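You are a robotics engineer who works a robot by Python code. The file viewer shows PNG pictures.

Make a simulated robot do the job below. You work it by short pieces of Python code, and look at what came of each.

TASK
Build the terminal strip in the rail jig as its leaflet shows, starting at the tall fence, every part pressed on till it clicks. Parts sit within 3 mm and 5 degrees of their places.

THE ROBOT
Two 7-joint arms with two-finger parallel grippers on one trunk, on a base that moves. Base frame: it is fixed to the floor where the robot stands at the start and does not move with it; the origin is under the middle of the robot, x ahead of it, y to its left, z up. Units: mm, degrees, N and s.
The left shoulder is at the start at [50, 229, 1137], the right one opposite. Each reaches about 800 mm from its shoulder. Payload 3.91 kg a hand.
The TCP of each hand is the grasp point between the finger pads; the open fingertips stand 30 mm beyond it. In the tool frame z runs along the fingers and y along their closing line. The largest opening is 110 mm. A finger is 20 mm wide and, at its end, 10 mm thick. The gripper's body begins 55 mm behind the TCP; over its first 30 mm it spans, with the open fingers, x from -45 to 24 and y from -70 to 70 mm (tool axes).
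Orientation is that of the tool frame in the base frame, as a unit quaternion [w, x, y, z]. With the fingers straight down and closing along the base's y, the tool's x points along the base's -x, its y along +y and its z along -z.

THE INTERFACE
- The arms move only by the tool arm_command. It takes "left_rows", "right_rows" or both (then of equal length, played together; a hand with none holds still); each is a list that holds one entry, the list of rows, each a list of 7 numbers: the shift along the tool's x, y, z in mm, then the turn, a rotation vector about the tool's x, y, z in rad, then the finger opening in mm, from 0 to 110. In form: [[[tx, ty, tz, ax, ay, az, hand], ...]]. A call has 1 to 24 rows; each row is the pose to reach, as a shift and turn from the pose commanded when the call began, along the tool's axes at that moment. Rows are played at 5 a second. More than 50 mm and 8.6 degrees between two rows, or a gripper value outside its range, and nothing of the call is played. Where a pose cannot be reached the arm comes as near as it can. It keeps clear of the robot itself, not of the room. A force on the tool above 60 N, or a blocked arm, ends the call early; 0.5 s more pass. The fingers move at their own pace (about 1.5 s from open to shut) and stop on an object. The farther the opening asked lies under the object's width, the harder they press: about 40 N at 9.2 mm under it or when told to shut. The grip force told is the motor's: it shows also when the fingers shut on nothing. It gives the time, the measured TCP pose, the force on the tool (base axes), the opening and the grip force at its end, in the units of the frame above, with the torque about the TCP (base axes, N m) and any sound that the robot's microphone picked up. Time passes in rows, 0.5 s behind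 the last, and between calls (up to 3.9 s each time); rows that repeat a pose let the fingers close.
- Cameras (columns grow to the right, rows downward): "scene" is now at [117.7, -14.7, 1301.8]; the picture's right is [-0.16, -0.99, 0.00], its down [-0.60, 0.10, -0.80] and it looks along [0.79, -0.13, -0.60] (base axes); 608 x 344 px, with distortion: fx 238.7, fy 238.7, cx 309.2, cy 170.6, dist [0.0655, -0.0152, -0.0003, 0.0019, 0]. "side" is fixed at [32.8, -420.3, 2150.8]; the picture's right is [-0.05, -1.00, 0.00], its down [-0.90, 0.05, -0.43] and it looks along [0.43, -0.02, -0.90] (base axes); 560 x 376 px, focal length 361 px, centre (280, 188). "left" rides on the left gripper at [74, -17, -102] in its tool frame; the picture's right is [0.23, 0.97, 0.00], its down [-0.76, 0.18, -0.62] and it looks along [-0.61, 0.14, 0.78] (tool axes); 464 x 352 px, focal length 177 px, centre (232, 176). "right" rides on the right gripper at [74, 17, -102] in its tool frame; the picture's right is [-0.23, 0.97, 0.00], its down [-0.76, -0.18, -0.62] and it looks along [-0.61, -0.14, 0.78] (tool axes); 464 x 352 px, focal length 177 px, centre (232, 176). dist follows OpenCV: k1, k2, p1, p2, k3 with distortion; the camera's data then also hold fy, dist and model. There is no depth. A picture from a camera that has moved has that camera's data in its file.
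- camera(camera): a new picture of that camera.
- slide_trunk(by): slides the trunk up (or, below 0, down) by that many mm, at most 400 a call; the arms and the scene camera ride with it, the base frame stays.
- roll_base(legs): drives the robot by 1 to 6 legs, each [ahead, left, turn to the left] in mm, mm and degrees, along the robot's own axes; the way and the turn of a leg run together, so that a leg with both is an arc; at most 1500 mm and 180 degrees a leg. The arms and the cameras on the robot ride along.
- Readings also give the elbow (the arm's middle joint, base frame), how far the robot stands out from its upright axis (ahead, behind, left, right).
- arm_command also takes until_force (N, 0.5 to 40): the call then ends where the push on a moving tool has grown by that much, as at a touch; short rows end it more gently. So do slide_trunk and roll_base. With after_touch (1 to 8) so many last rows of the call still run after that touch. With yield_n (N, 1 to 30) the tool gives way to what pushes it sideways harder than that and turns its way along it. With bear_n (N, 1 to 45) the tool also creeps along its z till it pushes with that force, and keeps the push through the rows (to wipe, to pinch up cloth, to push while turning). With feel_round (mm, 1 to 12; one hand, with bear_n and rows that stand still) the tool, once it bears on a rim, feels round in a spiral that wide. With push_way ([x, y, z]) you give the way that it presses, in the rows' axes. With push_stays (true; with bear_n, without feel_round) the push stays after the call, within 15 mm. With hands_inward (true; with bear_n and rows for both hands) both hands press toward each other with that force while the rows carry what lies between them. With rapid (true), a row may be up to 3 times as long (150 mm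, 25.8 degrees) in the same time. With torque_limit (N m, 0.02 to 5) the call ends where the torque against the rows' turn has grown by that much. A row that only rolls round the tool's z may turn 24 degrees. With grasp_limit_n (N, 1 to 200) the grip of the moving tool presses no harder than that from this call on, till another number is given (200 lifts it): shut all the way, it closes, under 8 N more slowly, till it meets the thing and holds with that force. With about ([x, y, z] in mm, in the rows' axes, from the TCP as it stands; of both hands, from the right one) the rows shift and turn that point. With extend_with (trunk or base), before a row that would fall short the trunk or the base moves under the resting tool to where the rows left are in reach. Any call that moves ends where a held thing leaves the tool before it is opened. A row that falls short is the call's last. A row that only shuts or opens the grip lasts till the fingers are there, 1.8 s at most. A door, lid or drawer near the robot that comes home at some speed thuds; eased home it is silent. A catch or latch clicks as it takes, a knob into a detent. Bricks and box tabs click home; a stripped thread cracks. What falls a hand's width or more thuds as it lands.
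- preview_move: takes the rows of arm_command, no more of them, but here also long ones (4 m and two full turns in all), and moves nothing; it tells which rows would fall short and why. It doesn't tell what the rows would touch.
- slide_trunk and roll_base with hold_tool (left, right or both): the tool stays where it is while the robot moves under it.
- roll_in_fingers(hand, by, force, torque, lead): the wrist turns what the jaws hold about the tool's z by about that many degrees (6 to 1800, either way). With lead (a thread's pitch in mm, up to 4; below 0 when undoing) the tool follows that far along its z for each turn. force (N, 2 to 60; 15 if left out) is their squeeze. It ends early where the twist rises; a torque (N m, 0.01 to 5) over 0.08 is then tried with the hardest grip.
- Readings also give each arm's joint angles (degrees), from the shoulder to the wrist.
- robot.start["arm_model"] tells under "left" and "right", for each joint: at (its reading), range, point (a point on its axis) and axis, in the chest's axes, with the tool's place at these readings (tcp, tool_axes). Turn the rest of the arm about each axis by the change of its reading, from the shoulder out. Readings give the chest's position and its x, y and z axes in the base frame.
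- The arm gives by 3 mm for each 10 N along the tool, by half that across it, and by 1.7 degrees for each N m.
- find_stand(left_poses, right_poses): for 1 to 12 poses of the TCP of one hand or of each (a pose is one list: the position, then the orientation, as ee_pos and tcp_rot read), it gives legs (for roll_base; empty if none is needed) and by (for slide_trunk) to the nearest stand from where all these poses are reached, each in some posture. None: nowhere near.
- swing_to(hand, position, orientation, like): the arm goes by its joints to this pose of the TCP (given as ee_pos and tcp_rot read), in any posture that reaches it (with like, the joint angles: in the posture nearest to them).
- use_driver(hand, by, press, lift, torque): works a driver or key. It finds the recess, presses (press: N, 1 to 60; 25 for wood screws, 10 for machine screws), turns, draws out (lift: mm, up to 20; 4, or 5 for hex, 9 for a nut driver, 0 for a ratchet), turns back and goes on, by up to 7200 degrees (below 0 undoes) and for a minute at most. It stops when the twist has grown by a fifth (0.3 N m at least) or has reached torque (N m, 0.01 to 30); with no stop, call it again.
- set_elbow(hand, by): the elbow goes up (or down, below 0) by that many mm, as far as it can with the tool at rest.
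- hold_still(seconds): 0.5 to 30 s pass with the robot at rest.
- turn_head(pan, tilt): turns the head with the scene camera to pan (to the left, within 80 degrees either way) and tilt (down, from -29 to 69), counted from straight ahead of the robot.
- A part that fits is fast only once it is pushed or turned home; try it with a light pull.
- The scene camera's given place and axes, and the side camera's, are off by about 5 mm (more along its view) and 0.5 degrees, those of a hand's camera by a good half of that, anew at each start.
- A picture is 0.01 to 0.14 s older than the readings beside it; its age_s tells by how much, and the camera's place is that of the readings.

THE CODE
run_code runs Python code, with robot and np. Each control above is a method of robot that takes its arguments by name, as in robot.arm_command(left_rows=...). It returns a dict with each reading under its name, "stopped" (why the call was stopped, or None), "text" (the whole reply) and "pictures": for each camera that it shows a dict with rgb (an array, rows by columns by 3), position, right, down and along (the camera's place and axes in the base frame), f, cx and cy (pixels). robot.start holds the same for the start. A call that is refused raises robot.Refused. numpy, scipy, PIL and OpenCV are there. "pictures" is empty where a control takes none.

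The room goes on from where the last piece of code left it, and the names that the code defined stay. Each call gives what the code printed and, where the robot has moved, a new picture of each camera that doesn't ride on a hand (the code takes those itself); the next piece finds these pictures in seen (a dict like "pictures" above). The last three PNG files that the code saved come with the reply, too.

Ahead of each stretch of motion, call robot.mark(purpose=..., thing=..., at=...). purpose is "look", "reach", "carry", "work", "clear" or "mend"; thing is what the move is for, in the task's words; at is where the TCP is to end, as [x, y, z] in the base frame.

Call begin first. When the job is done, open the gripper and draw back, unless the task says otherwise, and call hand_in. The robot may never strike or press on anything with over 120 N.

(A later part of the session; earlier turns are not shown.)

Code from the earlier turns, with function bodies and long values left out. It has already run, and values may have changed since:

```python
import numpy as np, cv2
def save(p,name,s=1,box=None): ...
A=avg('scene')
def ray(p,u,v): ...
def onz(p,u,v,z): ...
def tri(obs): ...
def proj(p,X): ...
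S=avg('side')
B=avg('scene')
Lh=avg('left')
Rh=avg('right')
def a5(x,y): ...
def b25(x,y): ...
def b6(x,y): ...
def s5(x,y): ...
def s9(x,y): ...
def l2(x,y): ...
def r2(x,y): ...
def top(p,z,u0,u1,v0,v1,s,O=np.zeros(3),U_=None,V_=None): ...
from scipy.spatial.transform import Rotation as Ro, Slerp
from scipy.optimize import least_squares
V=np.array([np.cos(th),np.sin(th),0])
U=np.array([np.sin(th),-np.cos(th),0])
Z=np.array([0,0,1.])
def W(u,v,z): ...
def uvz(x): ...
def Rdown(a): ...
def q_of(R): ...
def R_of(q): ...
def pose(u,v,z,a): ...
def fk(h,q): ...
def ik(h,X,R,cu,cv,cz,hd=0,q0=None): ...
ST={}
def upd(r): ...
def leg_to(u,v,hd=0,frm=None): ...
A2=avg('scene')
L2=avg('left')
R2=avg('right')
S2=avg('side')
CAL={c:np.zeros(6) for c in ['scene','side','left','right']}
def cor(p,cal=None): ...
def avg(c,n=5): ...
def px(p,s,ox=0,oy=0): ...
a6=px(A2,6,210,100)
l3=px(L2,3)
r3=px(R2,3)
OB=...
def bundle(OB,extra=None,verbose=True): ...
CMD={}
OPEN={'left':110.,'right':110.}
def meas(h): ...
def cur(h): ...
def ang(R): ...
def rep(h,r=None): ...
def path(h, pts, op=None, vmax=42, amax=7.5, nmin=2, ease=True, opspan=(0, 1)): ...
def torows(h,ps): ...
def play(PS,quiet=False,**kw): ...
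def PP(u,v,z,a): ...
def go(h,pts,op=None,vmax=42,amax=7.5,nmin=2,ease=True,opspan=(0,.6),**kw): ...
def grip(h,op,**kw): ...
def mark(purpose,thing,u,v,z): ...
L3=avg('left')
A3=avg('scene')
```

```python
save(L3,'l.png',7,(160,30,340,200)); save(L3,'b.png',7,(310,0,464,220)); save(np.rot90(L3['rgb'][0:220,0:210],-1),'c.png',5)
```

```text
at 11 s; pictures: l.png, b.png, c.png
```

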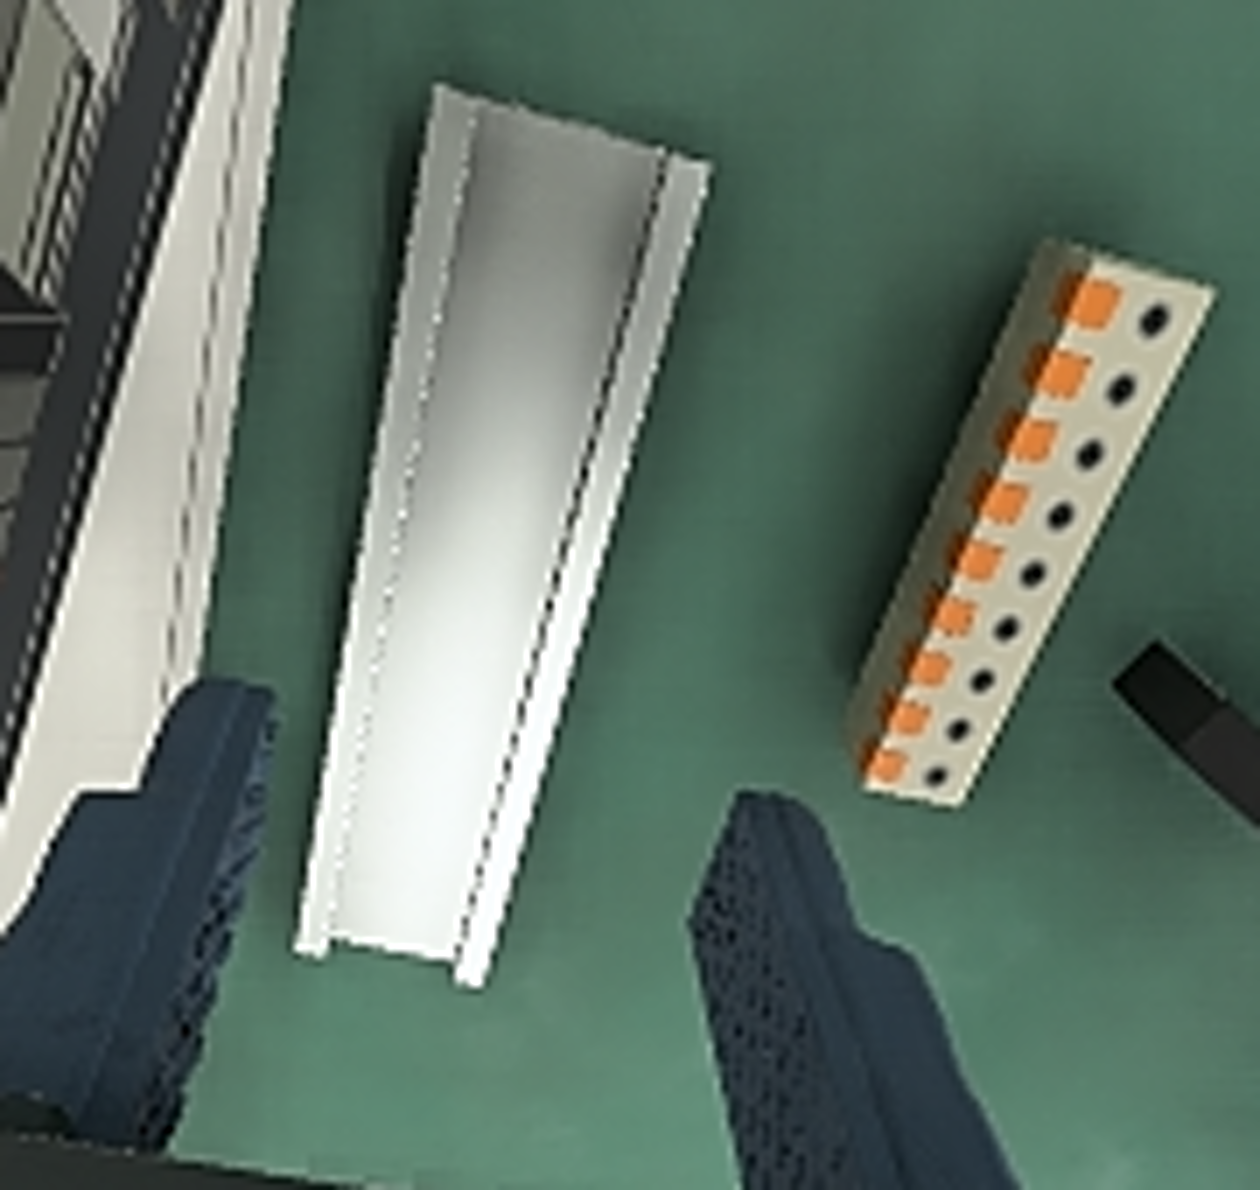

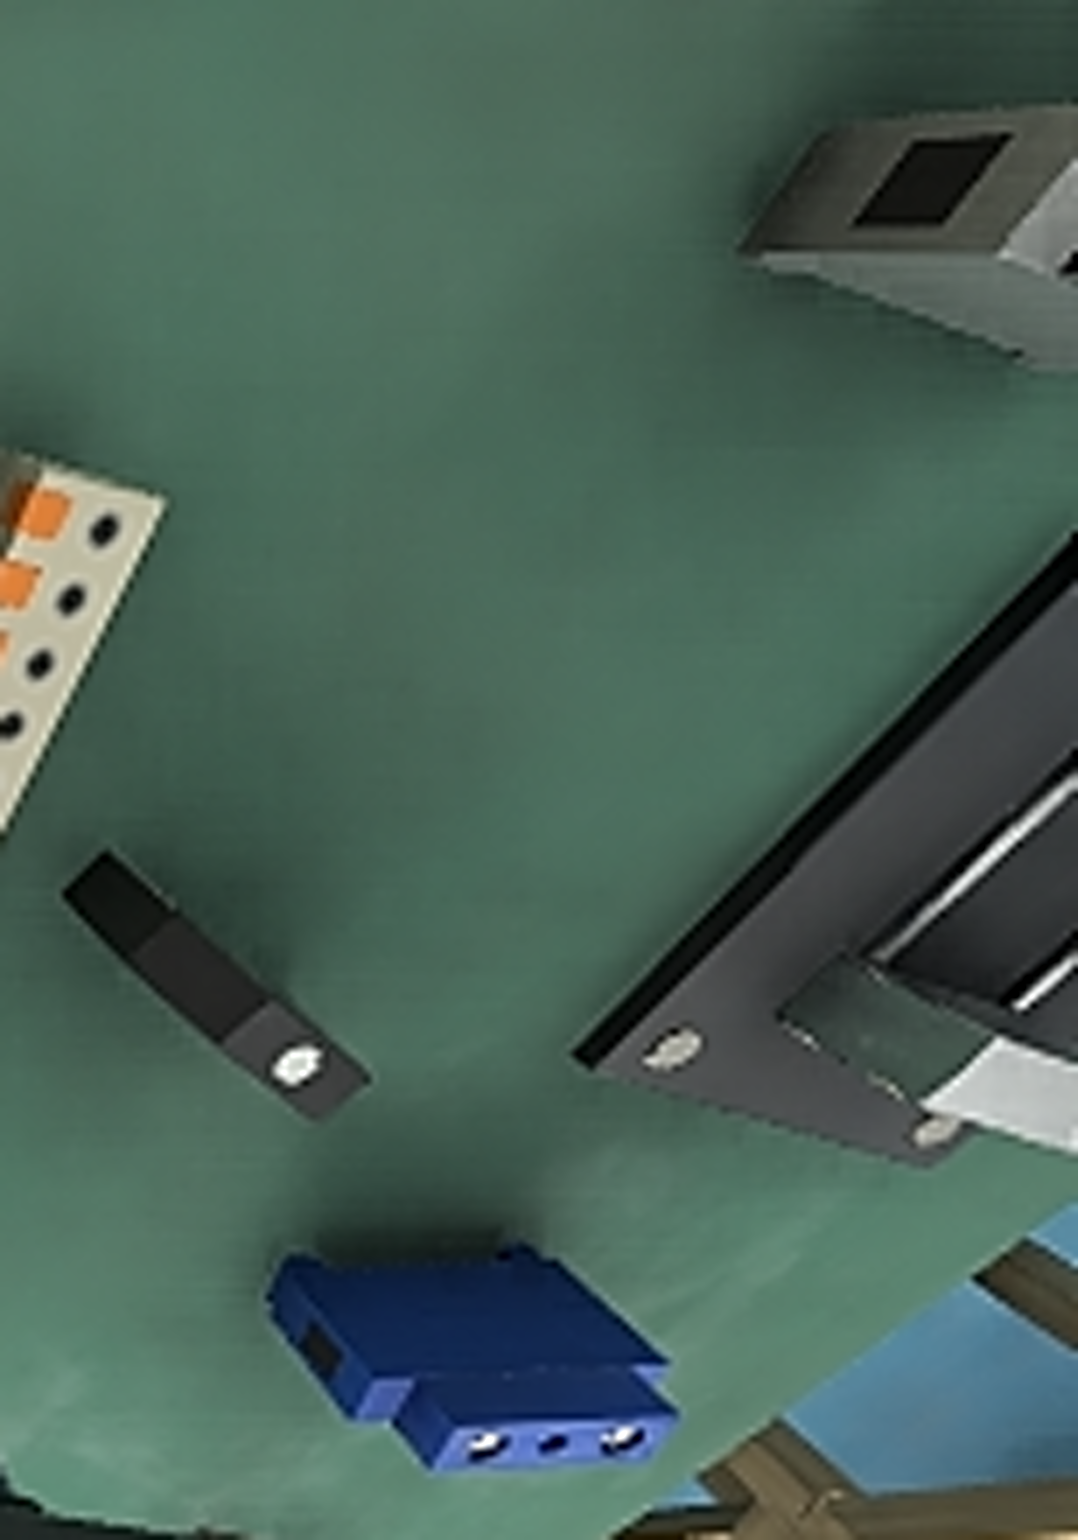

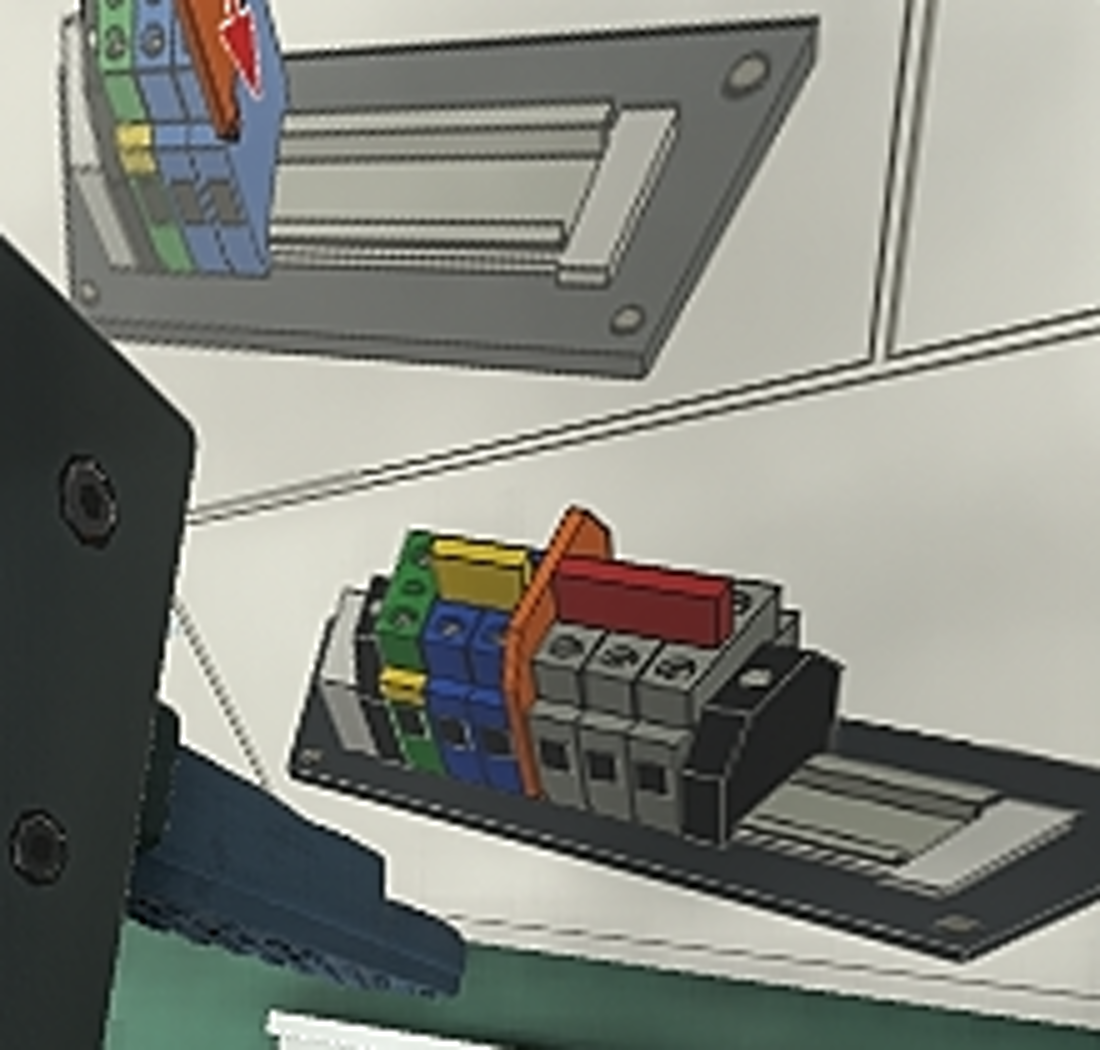

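```python
L3['tool']=meas('left')
k7=px(L3,7,160,30); m7=px(L3,7,310,0)
OB['railBR'].append(k7(436,86)); OB['railFR'].append(k7(714,162)); OB['railFL'].append(k7(484,988))
OB['bk'].append(m7(297,1065)); OB['bl'].append(m7(554,1442)); OB['sBL'].append(m7(672,1047)); OB['sFL'].append(m7(938,1131)); OB['tallBL'].append(m7(920,1109))
OB['conFR']=[k7(1217,288),l3(738,383),a6(540,418)]
OB['conFL']=[k7(962,806),l3(841,399),a6(365,402)]
LM=bundle(OB)
def tool_plane(p,u,v,ax,val,c=True):
    X,R=p['tool']; o,d=ray(cor(p) if c else p,u,v); o=R.T@(o-X); d=R.T@d; return (o+d*(val-o[ax])/d[ax]).round(1)
for c in (0,1):
  for q in [(738,790),(688,922),(277,690)]: print(tool_plane(*k7(*q),2,30,c))
def oz(o,z): return uvz(onz(cor(o[0]),o[1],o[2],z))
for z in (806,808,810):
    c=np.array([oz(k7(*q),z) for q in [(436,86),(714,162),(484,988),(295,952)]]); print(z,c.tolist(),c.mean(0),np.linalg.norm(c-np.roll(c,1,0),axis=1).round(1))
```

```text
scene [ 2.21  7.56  4.04  0.37  0.35 -0.1 ]
left [ 1.86  0.66  0.87 -0.03 -0.15  0.22]
right [-1.41  1.42  2.45 -0.03 -0.26  0.12]
side [ 0.  0.  0. -0. -0. -0.]
sBR [136.  615.7 805.7] [0.2, 0.2, 0.4, 0.1]
sFR [135.7 555.4 805.6] [0.3, 0.1, 0.4]
sFL [-38.6 555.2 804.8] [0.0, 0.1, 1.5, 0.4]
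sBL [-38.4 614.9 803.3] [0.4, 0.5, 0.2]
g1 [ 56.6 672.7 846.6] [0.0, 0.7, 1.4]
g2 [162.9 700.  846.2] [0.1, 0.6, 0.8]
gr [260.7 707.7 845.7] [0.1, 0.1]
bl [-97.3 616.8 844.1] [0.3, 0.2, 0.2]
bk [-47.9 705.6 835.7] [0.4, 0.3, 0.1]
lowBR [126.2 605.7 808.7] [0.1, 0.4, 0.3]
lowFR [127.4 565.3 809.4] [0.1, 0.1]
tallBL [-29.1 605.  831.9] [0.1, 0.2, 0.4, 0.2]
tallFL [-28.5 564.7 831.3] [0.5, 0.3, 0.3]
railBR [7.000e-01 8.555e+02 8.053e+02] [0.9, 0.2, 0.5, 0.2]
railFR [  3.2 820.8 804.8] [1.0, 0.6, 0.3, 0.3]
railFL [-127.9  813.9  804.5] [0.2, 0.2, 0.2]
rackFL [127.4 770.4 812.8] [0.5, 0.7, 0.7]
leafBR [193.9 874.  802.9] [0.1, 0.2, 0.2, 1.2]
conFR [  8.8 763.3 825.7] [0.2, 0.8, 0.5]
conFL [-60.9 757.5 824.6] [0.2, 0.4, 0.5]
[13.2 25.2 30. ]
[-5.9 25.3 30. ]
[ 13.3 -29.1  30. ]
[12.5 26.9 30. ]
[-6.6 27.  30. ]
[ 12.8 -27.3  30. ]
806 [[0.8, 855.6, 806.0], [3.1, 820.9, 806.0], [-127.2, 814.1, 806.0], [-128.8, 849.5, 806.0]] [-63.025 835.025 806.   ] [129.7  34.8 130.5  35.4]
808 [[0.9, 855.5, 808.0], [3.1, 821.2, 808.0], [-125.7, 814.5, 808.0], [-127.3, 849.5, 808.0]] [-62.25  835.175 808.   ] [128.3  34.4 129.   35. ]
810 [[0.9, 855.5, 810.0], [3.2, 821.5, 810.0], [-124.3, 814.9, 810.0], [-125.8, 849.5, 810.0]] [-61.5  835.35 810.  ] [126.8  34.1 127.7  34.6]
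at 11 s; pictures: none, as the robot has not moved
```

```python
save(L2,'l.png',8,(175,0,335,60)); save(R2,'r.png',10,(360,0,464,75))
L2['tool']=(np.array([621.7,-326.3,1061.7]),R_of([0.0,0.201,0.98,-0.001]))
for q in [(893,450),(865,500),(485,362)]: print(tool_plane(*l3(*q),2,30))
for z in (804,807):
  print([oz(o,z).tolist() for o in [a6(520,815),a6(500,906),l3(750,52),r3(1300,45),r3(1290,113),m7(1000,850),m7(1045,982)]])
```

```text
[10.3 56.1 30. ]
[-7.7 55.6 30. ]
[ 10.7 -56.5  30. ]
[[50.3, 602.4, 804.0], [53.7, 570.8, 804.0], [48.4, 601.1, 804.0], [68.0, 572.6, 804.0], [61.0, 601.4, 804.0], [3.9, 597.1, 804.0], [-10.9, 566.5, 804.0]]
[[51.0, 600.5, 807.0], [54.4, 569.1, 807.0], [48.5, 601.3, 807.0], [70.5, 572.2, 807.0], [63.6, 600.8, 807.0], [4.0, 601.2, 807.0], [-10.6, 571.0, 807.0]]
at 11 s; pictures: l.png, r.png
```

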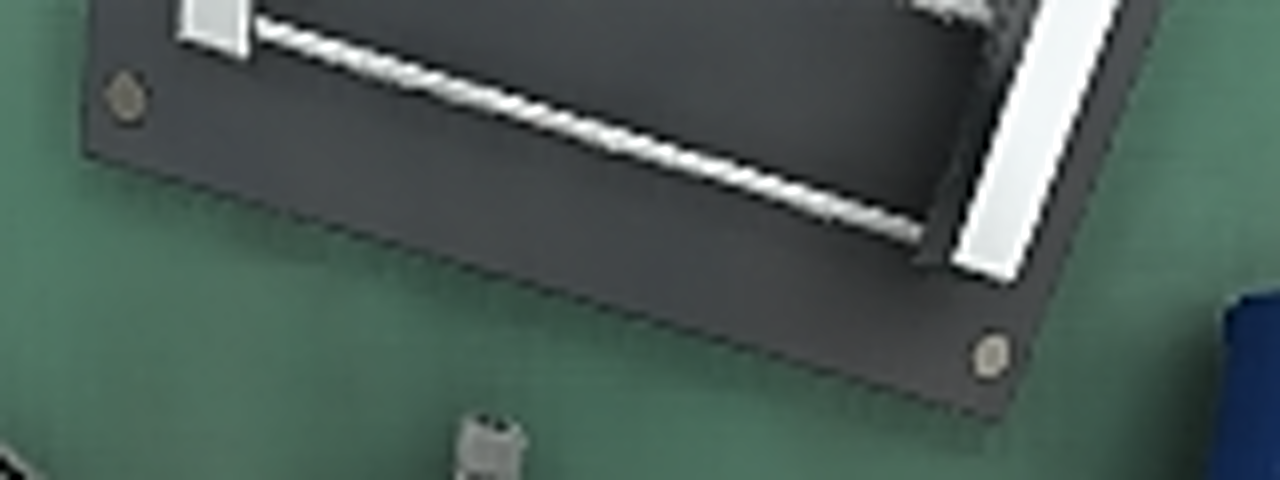

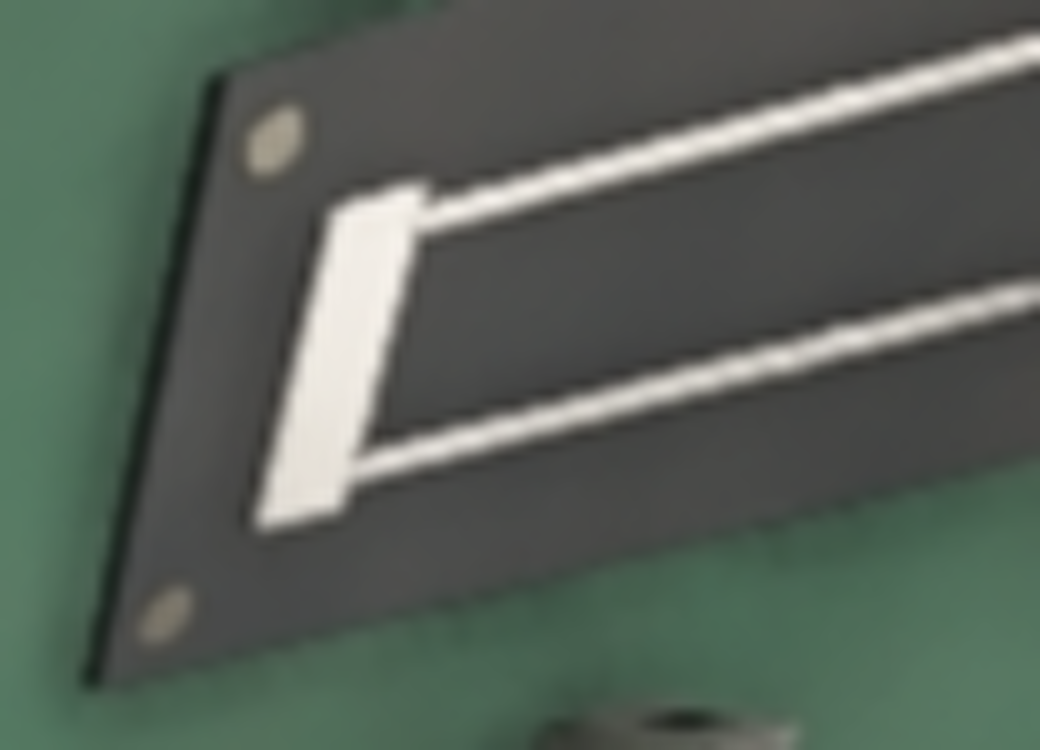

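```python
r=go('left',[(-63,835,846,3.0)],op=48,vmax=25)
def touch(h,d,F=3,step=2,back=None,**kw):
    X,R=cur(h); d=W(*d); n=max(2,int(np.ceil(np.linalg.norm(d)/step)))
    ps=[(X+d*(i+1)/n,R,OPEN[h]) for i in range(n)]
    if back is not None:
        ps.append((X+d+W(*back),R,OPEN[h])); kw['after_touch']=1
    r=play({h:ps},until_force=F,**kw); CMD.pop(h,None); return r
r=touch('left',(0,0,-20),F=3,step=2,back=(0,0,2.5))
def shot(h,n=5):
    p=avg(h,n); p['tool']=meas(h); p['w']=ST[h+'_grip_width']; return p
L4=shot('left'); save(L4,'l.png',3,(0,0,464,240))
```

```text
left t 12.0 uvz [-63.9 835.9 847. ] a 3.3 tilt [-0.  -0.3] F [ 0.4  0.1 -0.5] T [ 0.    0.   -0.01] w 47.8 g 0.0
  | left joints allow a turn about the tool's z of: [110.0, -230.0]
left t 14.8 uvz [-63.8 835.3 830. ] a 3.3 tilt [-0.  -0.3] F [-0.3  1.   1.5] T [ 0.01 -0.01  0.02] w 47.8 g 0.0
  STOPPED: stopped in row 11 (left hand): the force on the tool changed by as much as was asked; the commanded pose now lies on the row's line, as far along as the tool got
  | left joints allow a turn about the tool's z of: [110.0, -230.0]
  | stopped in row 11 (left hand): the force on the tool changed by as much as was asked; the commanded pose now lies on the row's line, as far along as the tool got
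at 15 s; pictures: scene, side, l.png
```

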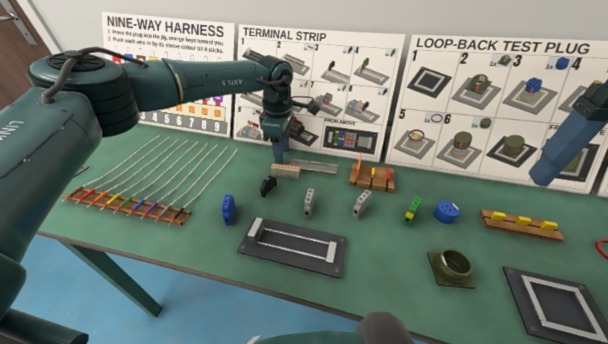

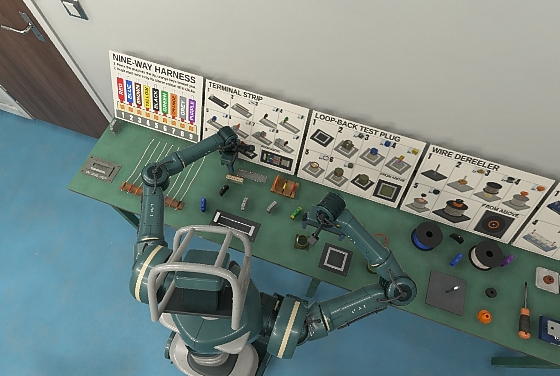

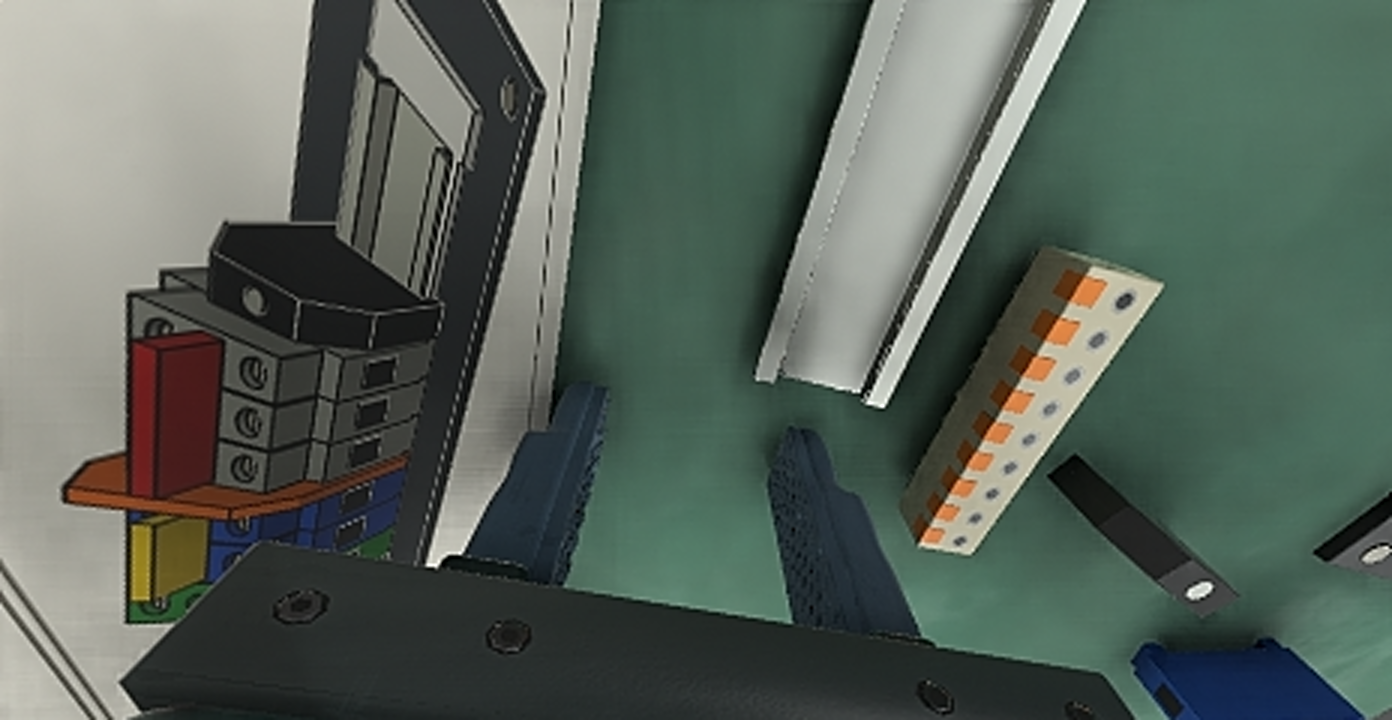

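```python
A4=avg('scene'); R4=avg('right'); save(A4,'a.png',8,(260,135,400,215)); save(L4,'l.png',7,(235,0,400,160))
n3=px(L4,3)
OB['conFR'].append(n3(1165,285)); OB['conFL'].append(n3(971,556)); OB['bk'].append(n3(1198,590)); OB['sBL'].append(n3(1378,553))
LM=bundle(OB,verbose=False)
for q in [(755,379),(885,408),(870,0),(1086,0)]: print(oz(n3(*q),806))
print(uvz(LM['conFR']),uvz(LM['conFL']),uvz(LM['sBL']))
```

```text
scene [ 2.56  6.87  3.83  0.44  0.37 -0.08]
left [ 2.69 -0.28 -0.58 -0.38 -0.32  0.15]
right [-1.61  2.3   2.04 -0.06 -0.2   0.16]
side [-0.  0. -0.  0.  0.  0.]
[-38.  826.9 806. ]
[-36.1 792.  806. ]
[ 30.6 831.2 806. ]
[ 40.8 796.1 806. ]
[  8.6 763.9 826. ] [-61.1 758.4 825.8] [-38.  615.7 805.2]
at 15 s; pictures: a.png, l.png
```

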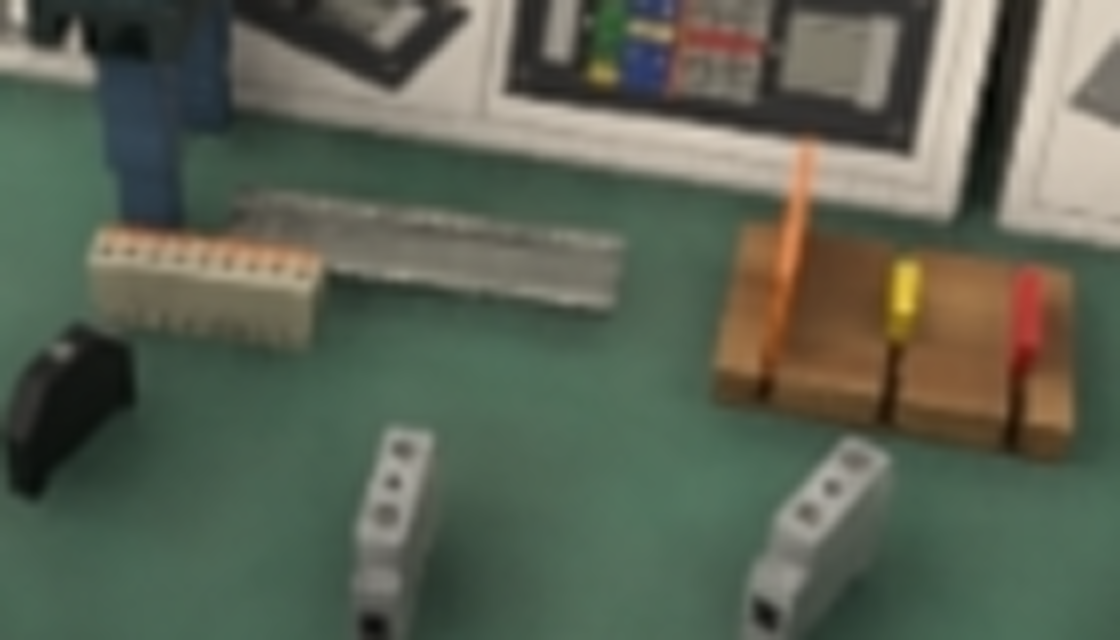

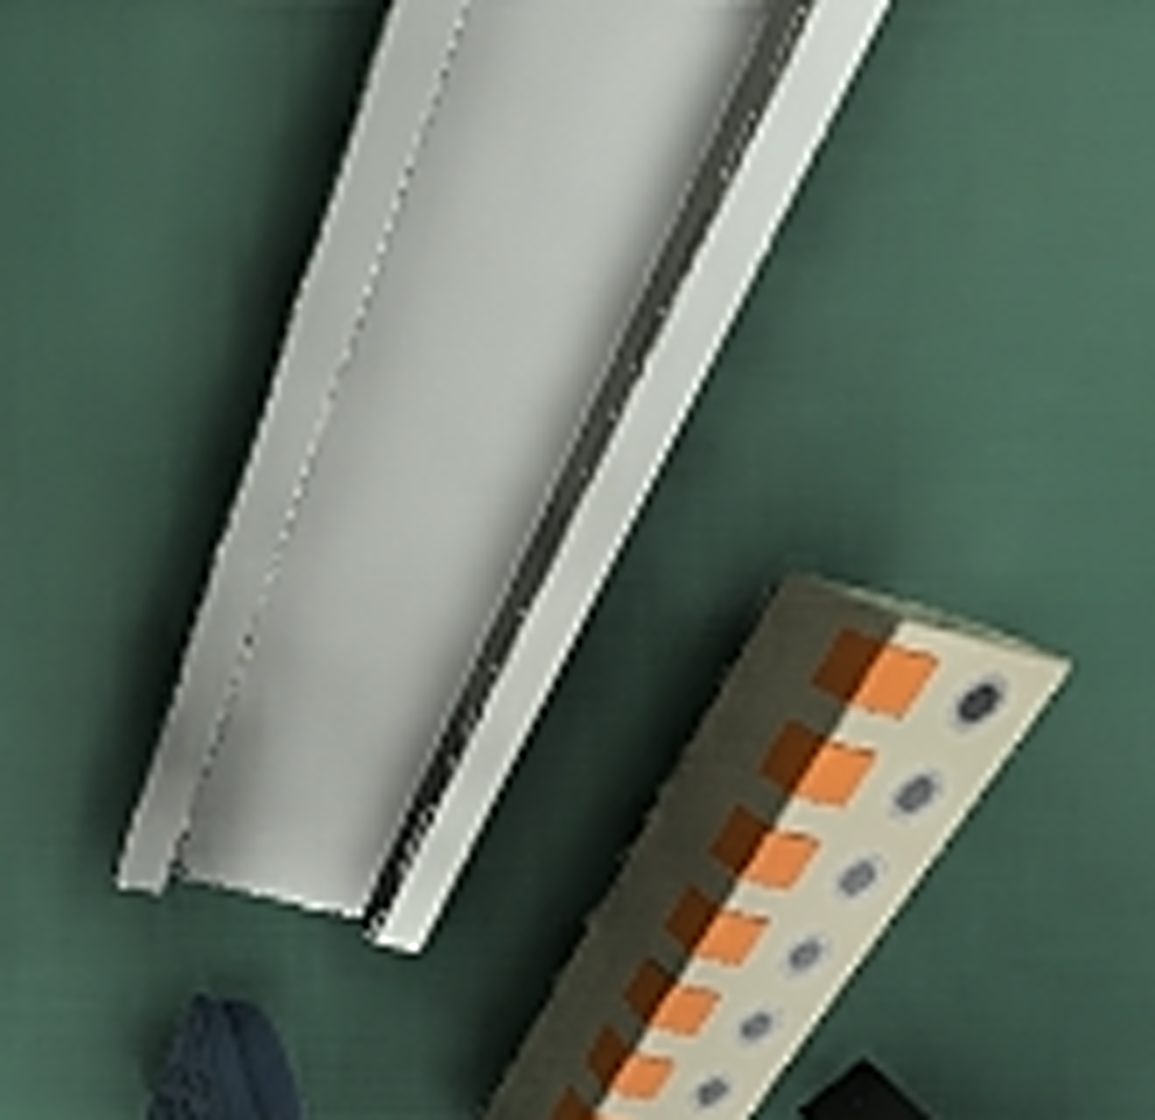

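```python
mark('reach','rail',28,813.3,831)
r=go('left',[(-55,833,860,3.2),(20,814,866,3.2),(28,813.3,852,3.2)],vmax=30)
L5=shot('left'); save(L5,'l.png',3,(0,0,464,240))
```

```text
left t 16.3 uvz [ 27.4 811.3 853.2] a 2.8 tilt [-0.2  0.3] F [-0.4 -1.4 -0.1] T [-0.01 -0.02  0.  ] w 47.8 g 0.1
  | left joints allow a turn about the tool's z of: [130.0, -220.0]
at 16 s; pictures: scene, side, l.png
```

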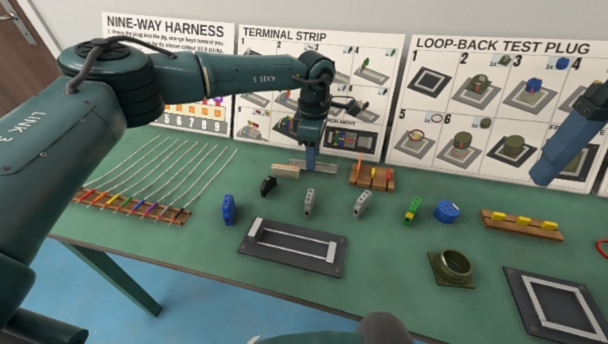

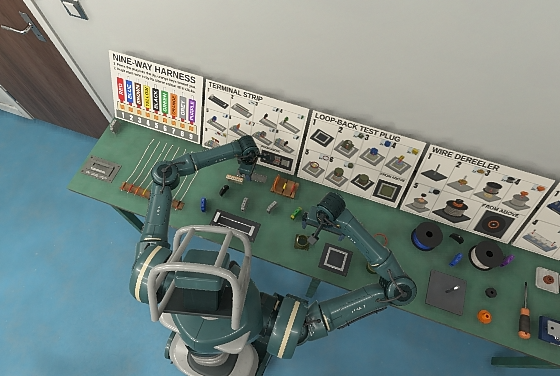

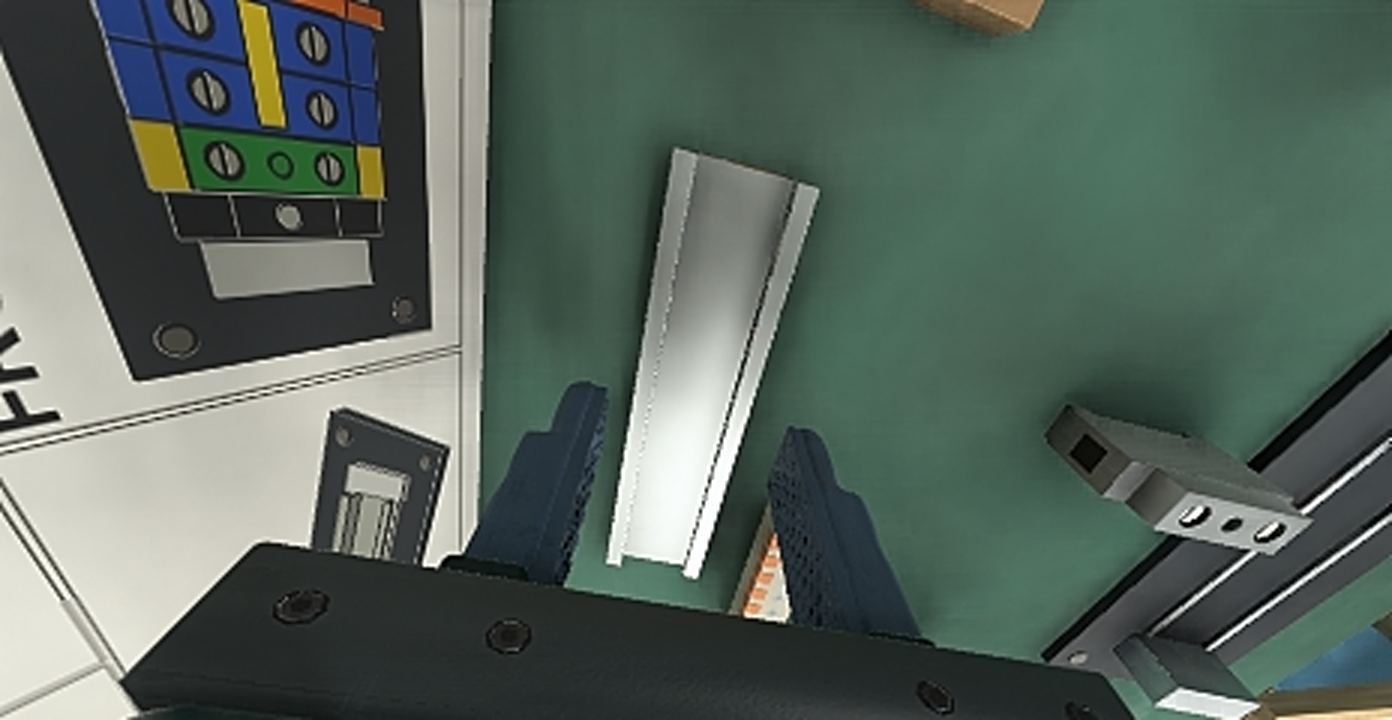

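```python
o3=px(L5,3)
OB['g1'].append(o3(1232,524)); OB['sBL'].append(o3(1078,659)); OB['tallBL'].append(o3(1157,705))
OB['r2BL']=[n3(755,379),o3(607,564)]; OB['r2FL']=[n3(885,408),o3(697,578)]
LM=bundle(OB)
for z in (805,806,807):
    c=np.array([oz(o3(*q),z) for q in [(674,148),(821,188),(697,578),(607,564)]]); print(z,c.tolist(),c.mean(0),np.linalg.norm(c-np.roll(c,1,0),axis=1).round(1))
```

```text
scene [ 3.16  7.43  3.39  0.49  0.32 -0.04]
left [ 2.21 -0.03 -0.87 -0.4  -0.24  0.12]
right [-1.94  1.86  3.68 -0.09 -0.15  0.13]
side [-0.  0.  0. -0.  0.  0.]
sBR [136.5 616.6 806. ] [0.3, 0.3, 0.5, 0.1]
sFR [136.2 556.5 805.6] [0.2, 0.1, 0.2]
sFL [-38.1 555.7 806.1] [0.0, 0.0, 2.1, 0.4]
sBL [-37.9 615.9 805.7] [0.4, 0.3, 0.6, 0.4, 0.8]
g1 [ 56.7 674.3 844.7] [0.6, 0.3, 1.8, 0.5]
g2 [163.5 700.9 846.7] [0.1, 0.5, 0.8]
gr [261.4 708.5 846.4] [0.2, 0.2]
bl [-96.5 617.3 845.8] [0.4, 0.3, 0.2]
bk [-47.8 706.2 837.2] [0.4, 0.3, 0.8, 0.5]
lowBR [126.7 606.6 808.9] [0.1, 0.5, 0.5]
lowFR [127.8 566.5 809.3] [0.1, 0.1]
tallBL [-28.5 605.6 833. ] [0.1, 0.1, 0.3, 0.4, 0.4]
tallFL [-28.3 566.  832.2] [0.2, 0.4, 0.1]
railBR [  1.1 855.8 806.8] [0.8, 0.4, 0.2, 0.1]
railFR [  3.7 821.2 806.5] [1.0, 0.5, 0.8, 0.4]
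railFL [-127.3  814.1  806.6] [0.3, 0.2, 0.3]
rackFL [127.7 771.6 813.4] [0.6, 0.7, 0.5]
leafBR [194.8 876.5 803. ] [0.0, 0.3, 0.2, 1.1]
conFR [  8.6 764.1 826.2] [1.4, 0.9, 0.8, 0.7]
conFL [-61.2 758.4 826. ] [1.4, 0.3, 0.3, 0.5]
r2BL [-37.7 827.4 807.5] [0.1, 0.1]
r2FL [-35.9 792.7 807.2] [0.1, 0.1]
805 [[91.9, 834.2, 805.0], [93.9, 798.9, 805.0], [-37.9, 792.3, 805.0], [-40.3, 827.3, 805.0]] [ 26.9   813.175 805.   ] [132.4  35.4 132.   35.1]
806 [[92.0, 834.2, 806.0], [94.0, 799.1, 806.0], [-36.9, 792.5, 806.0], [-39.3, 827.3, 806.0]] [ 27.45  813.275 806.   ] [131.5  35.2 131.1  34.9]
807 [[92.1, 834.2, 807.0], [94.0, 799.4, 807.0], [-36.0, 792.8, 807.0], [-38.4, 827.3, 807.0]] [ 27.925 813.425 807.   ] [130.7  34.9 130.2  34.6]
at 16 s; pictures: none, as the robot has not moved
```

```python
r=go('left',[(28.3,814.3,831,3.2)],vmax=12)
r=grip('left',20,grasp_limit_n=30)
L6=shot('left'); save(L6,'l.png',3,(0,0,464,240))
```

```text
left t 17.3 uvz [ 29.3 813.  830. ] a 2.8 tilt [-0.1  0.2] F [ 0.1 -0.3 -0.2] T [-0.02  0.02  0.  ] w 47.8 g 0.1
  | left joints allow a turn about the tool's z of: [130.0, -220.0]
left t 18.3 uvz [ 29.4 812.9 830. ] a 2.8 tilt [-0.1  0.2] F [ 0.1 -0.1  0.9] T [ 0.02 -0.    0.02] w 33.9 g 27.2
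  | left_mean force: [-0.25, 0.28, -0.19]
  | right_mean force: [-0.12, 0.2, -0.18]
  | left joints allow a turn about the tool's z of: [130.0, -220.0]
at 18 s; pictures: scene, side, l.png
```

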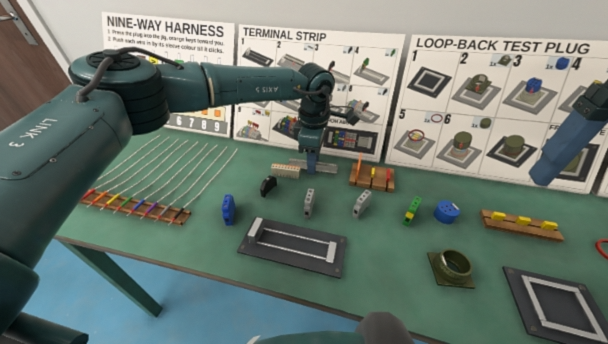

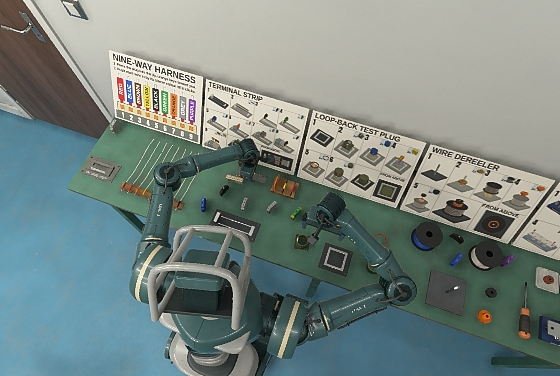

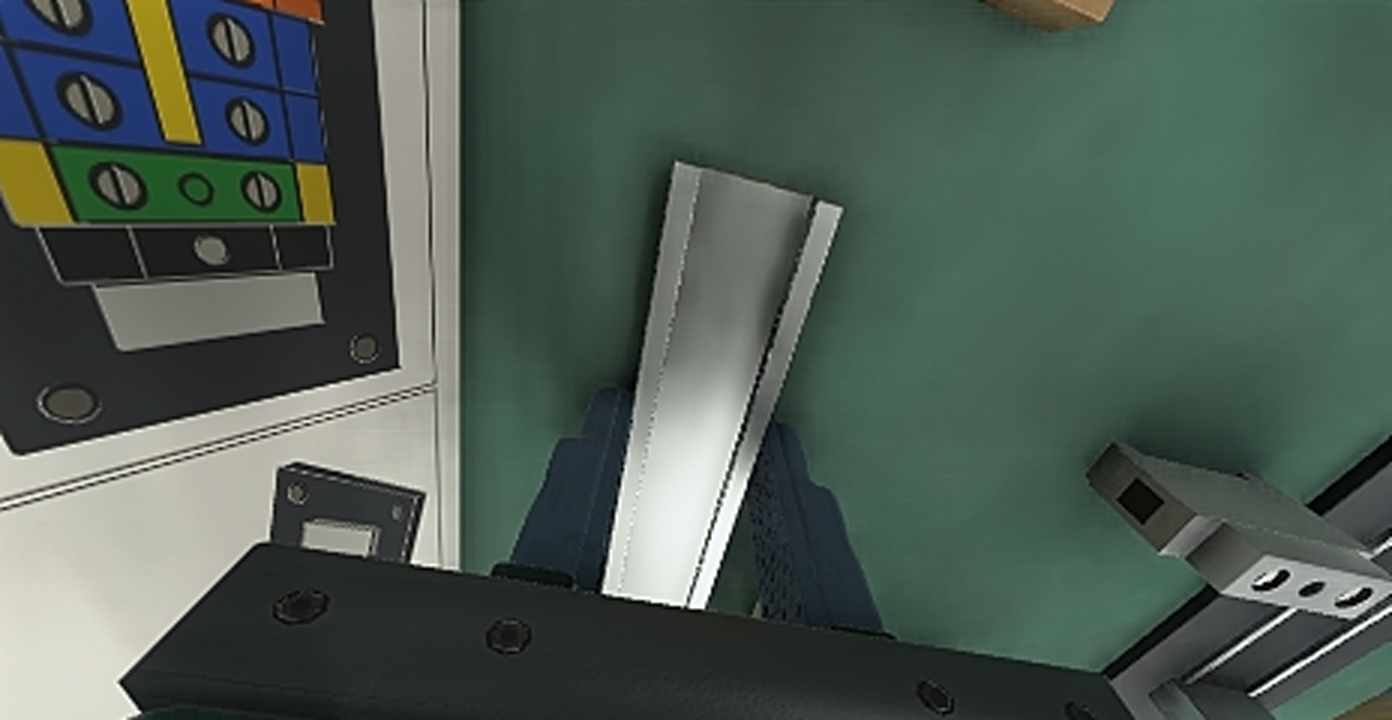

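```python
mark('carry','rail',50.7,586.2,835)
r=go('left',[(28.5,810,897,3.2),(50,615,897,0.2),(52,586.2,872,0.2)],vmax=38)
L7=shot('left'); save(L7,'l.png',5,(120,0,360,220)); A7=avg('scene'); save(A7,'a.png',8,(225,170,365,290))
```

```text
left t 20.7 uvz [ 49.4 583.8 870.4] a 0.2 tilt [0.1 0.5] F [-0.3  0.3  0.3] T [ 0.04 -0.01 -0.03] w 33.9 g 27.4
  | left joints allow a turn about the tool's z of: [160.0, -190.0]
at 21 s; pictures: scene, side, l.png, a.png
```

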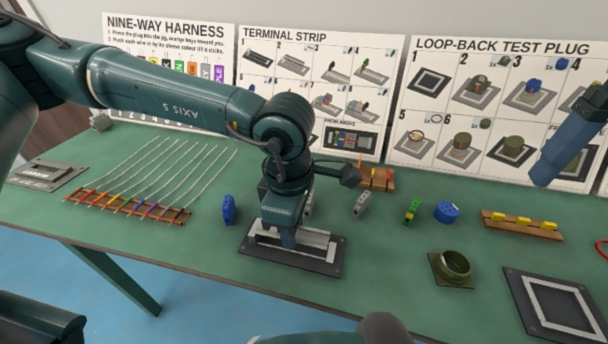

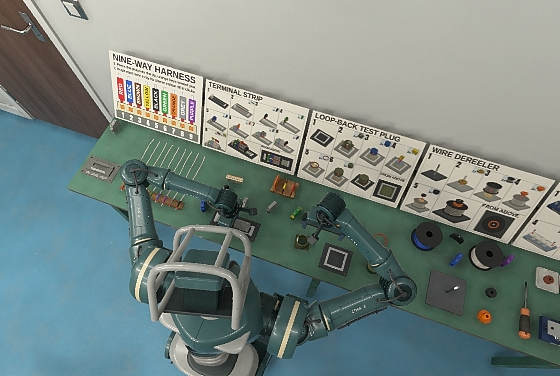

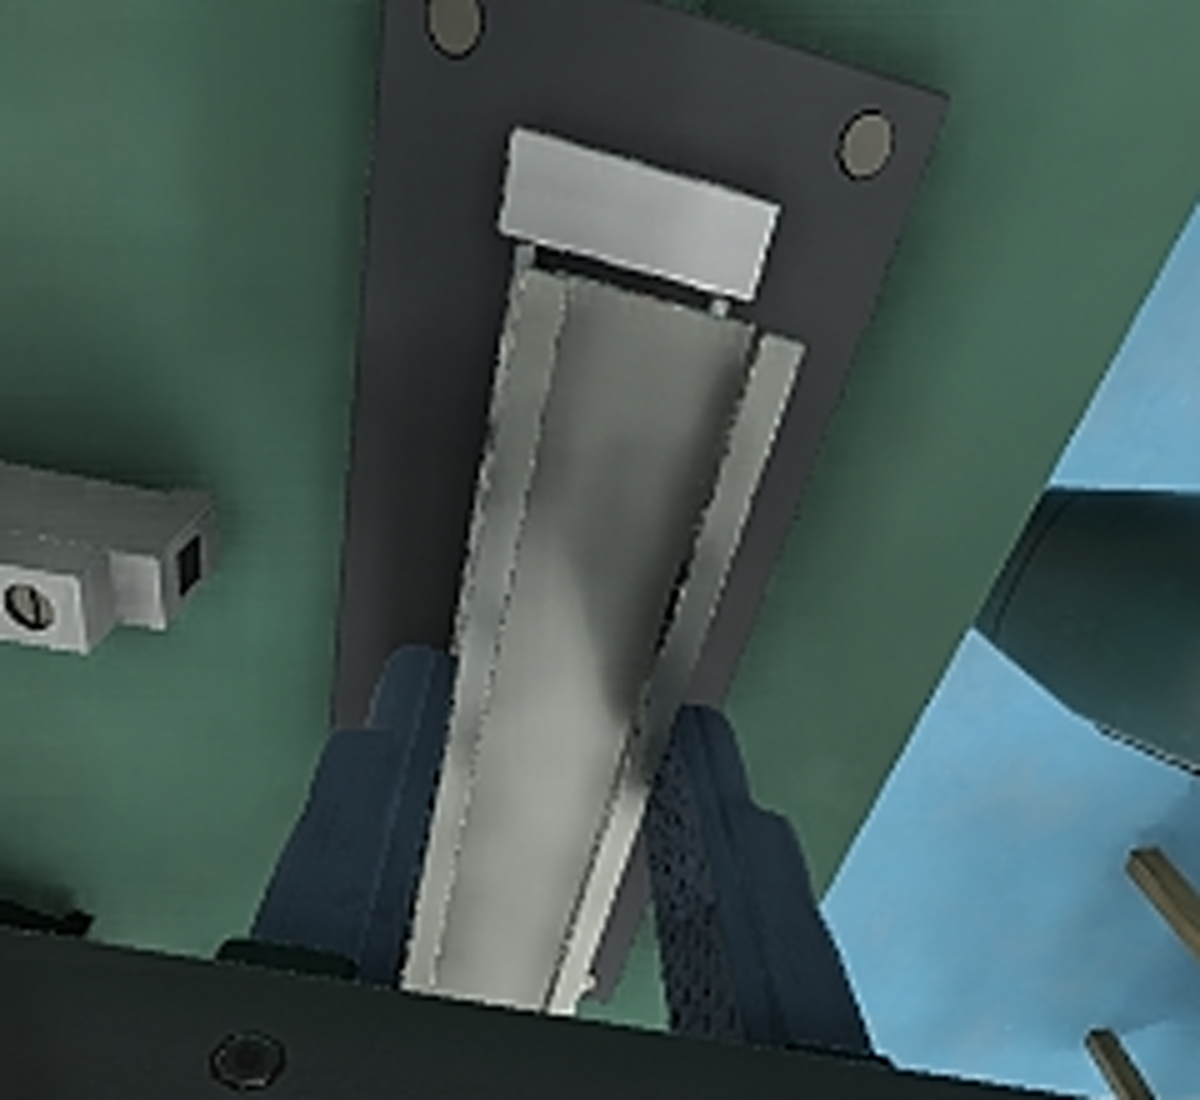

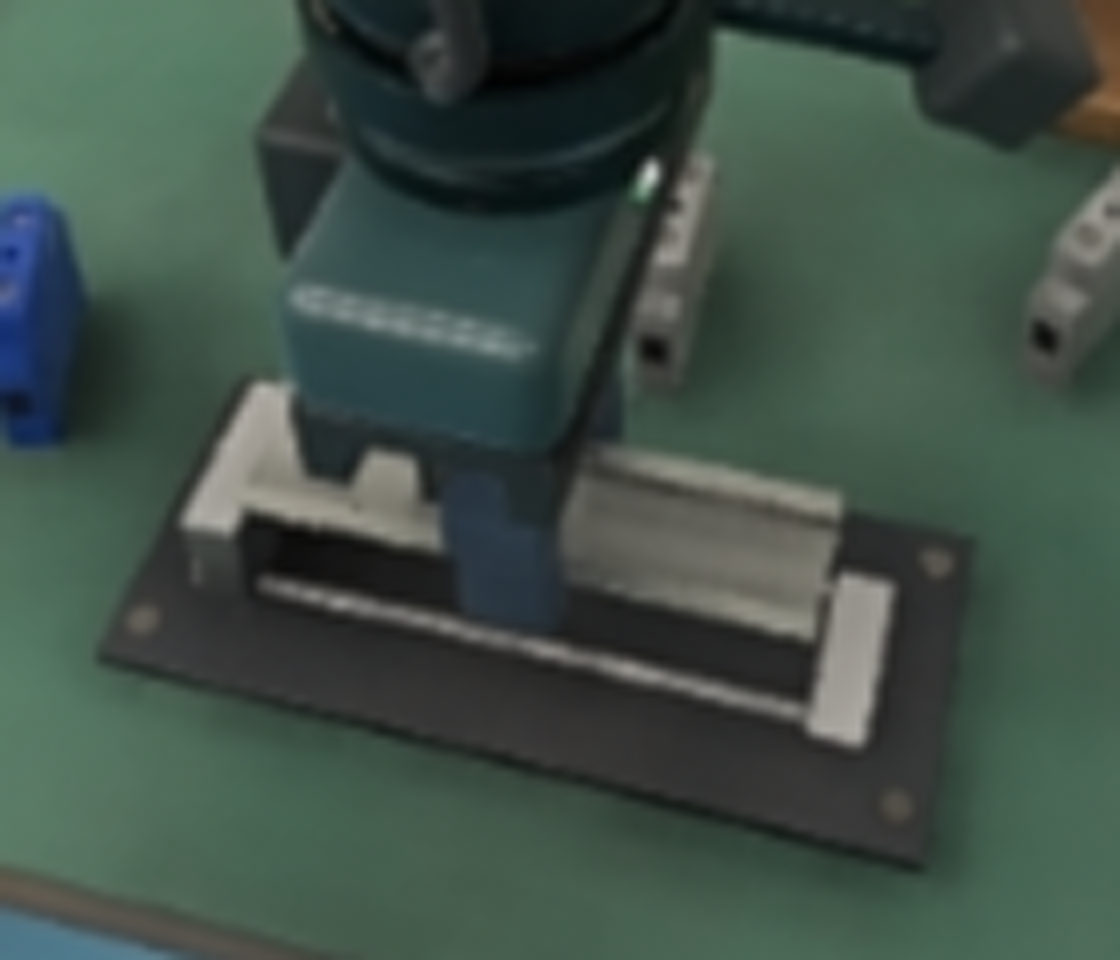

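```python
p5=px(L7,5,120,0)
OB['sBR'].append(p5(455,22)); OB['sFR'].append(p5(866,145)); OB['lowBR'].append(p5(513,128)); OB['lowFR'].append(p5(780,206))
LM=bundle(OB,verbose=False)
for n in ['sBR','sFR','sFL','sBL','lowBR','lowFR','tallBL','tallFL']: print(n,uvz(LM[n]))
for z in (809,811): print([oz(p5(*q),z).tolist() for q in [(513,128),(780,206),(752,302),(499,232),(525,256),(720,308)]])
print([oz(p5(*q),847.4).tolist() for q in [(522,267),(806,346),(572,1014),(401,988)]])
print([tool_plane(*p5(*q),2,23).tolist() for q in [(522,267),(806,346),(572,1014),(401,988)]])
```

```text
scene [2.24 7.25 3.7  0.56 0.38 0.02]
left [ 3.18 -0.02 -1.64 -0.5  -0.42  0.25]
right [-1.11  2.08  3.43 -0.1  -0.12  0.18]
side [ 0. -0. -0.  0. -0.  0.]
sBR [135.3 616.8 806.6]
sFR [135.4 556.9 806.4]
sFL [-38.6 556.1 807.2]
sBL [-38.2 616.2 806.7]
lowBR [126.  606.9 809.9]
lowFR [126.1 567.  809.1]
tallBL [-28.8 605.8 834.1]
tallFL [-28.3 565.3 834. ]
[[126.0, 607.0, 809.0], [126.1, 567.0, 809.0], [113.9, 566.8, 809.0], [113.8, 606.9, 809.0], [111.8, 602.5, 809.0], [112.0, 571.4, 809.0]]
[[126.0, 606.9, 811.0], [126.0, 567.4, 811.0], [114.0, 567.2, 811.0], [114.0, 606.8, 811.0], [112.0, 602.4, 811.0], [112.2, 571.7, 811.0]]
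[[113.5, 601.6, 847.4], [113.4, 566.0, 847.4], [-9.9, 566.7, 847.4], [-10.4, 602.3, 847.4]]
[[64.1, -17.4, 23.0], [63.9, 18.2, 23.0], [-59.7, 17.1, 23.0], [-59.7, -18.5, 23.0]]
at 21 s; pictures: none, as the robot has not moved
```

```python
def rel(h,d,da=0,tilt=(0,0),vmax=12,nmin=2,op=None,**kw):
    X,R=cur(h); dR=Ro.from_rotvec(np.radians(da*Z+tilt[1]*U-tilt[0]*V)).as_matrix()
    return go(h,[(X+W(*d),dR@R)],vmax=vmax,nmin=nmin,op=op,**kw)
r=rel('left',(1.5,2.5,-27),da=0.5,tilt=(0,-0.3))
L8=shot('left'); save(L8,'l.png',5,(120,0,360,220)); A8=avg('scene'); save(A8,'a.png',8,(225,170,365,290))
```

```text
left t 22.0 uvz [ 52.1 587.4 843.4] a 0.0 tilt [0.1 0.4] F [-0.6 -0.6 -0.9] T [ 0.01 -0.02 -0.03] w 33.9 g 27.7
  | left joints allow a turn about the tool's z of: [170.0, -170.0]
at 22 s; pictures: scene, side, l.png, a.png
```

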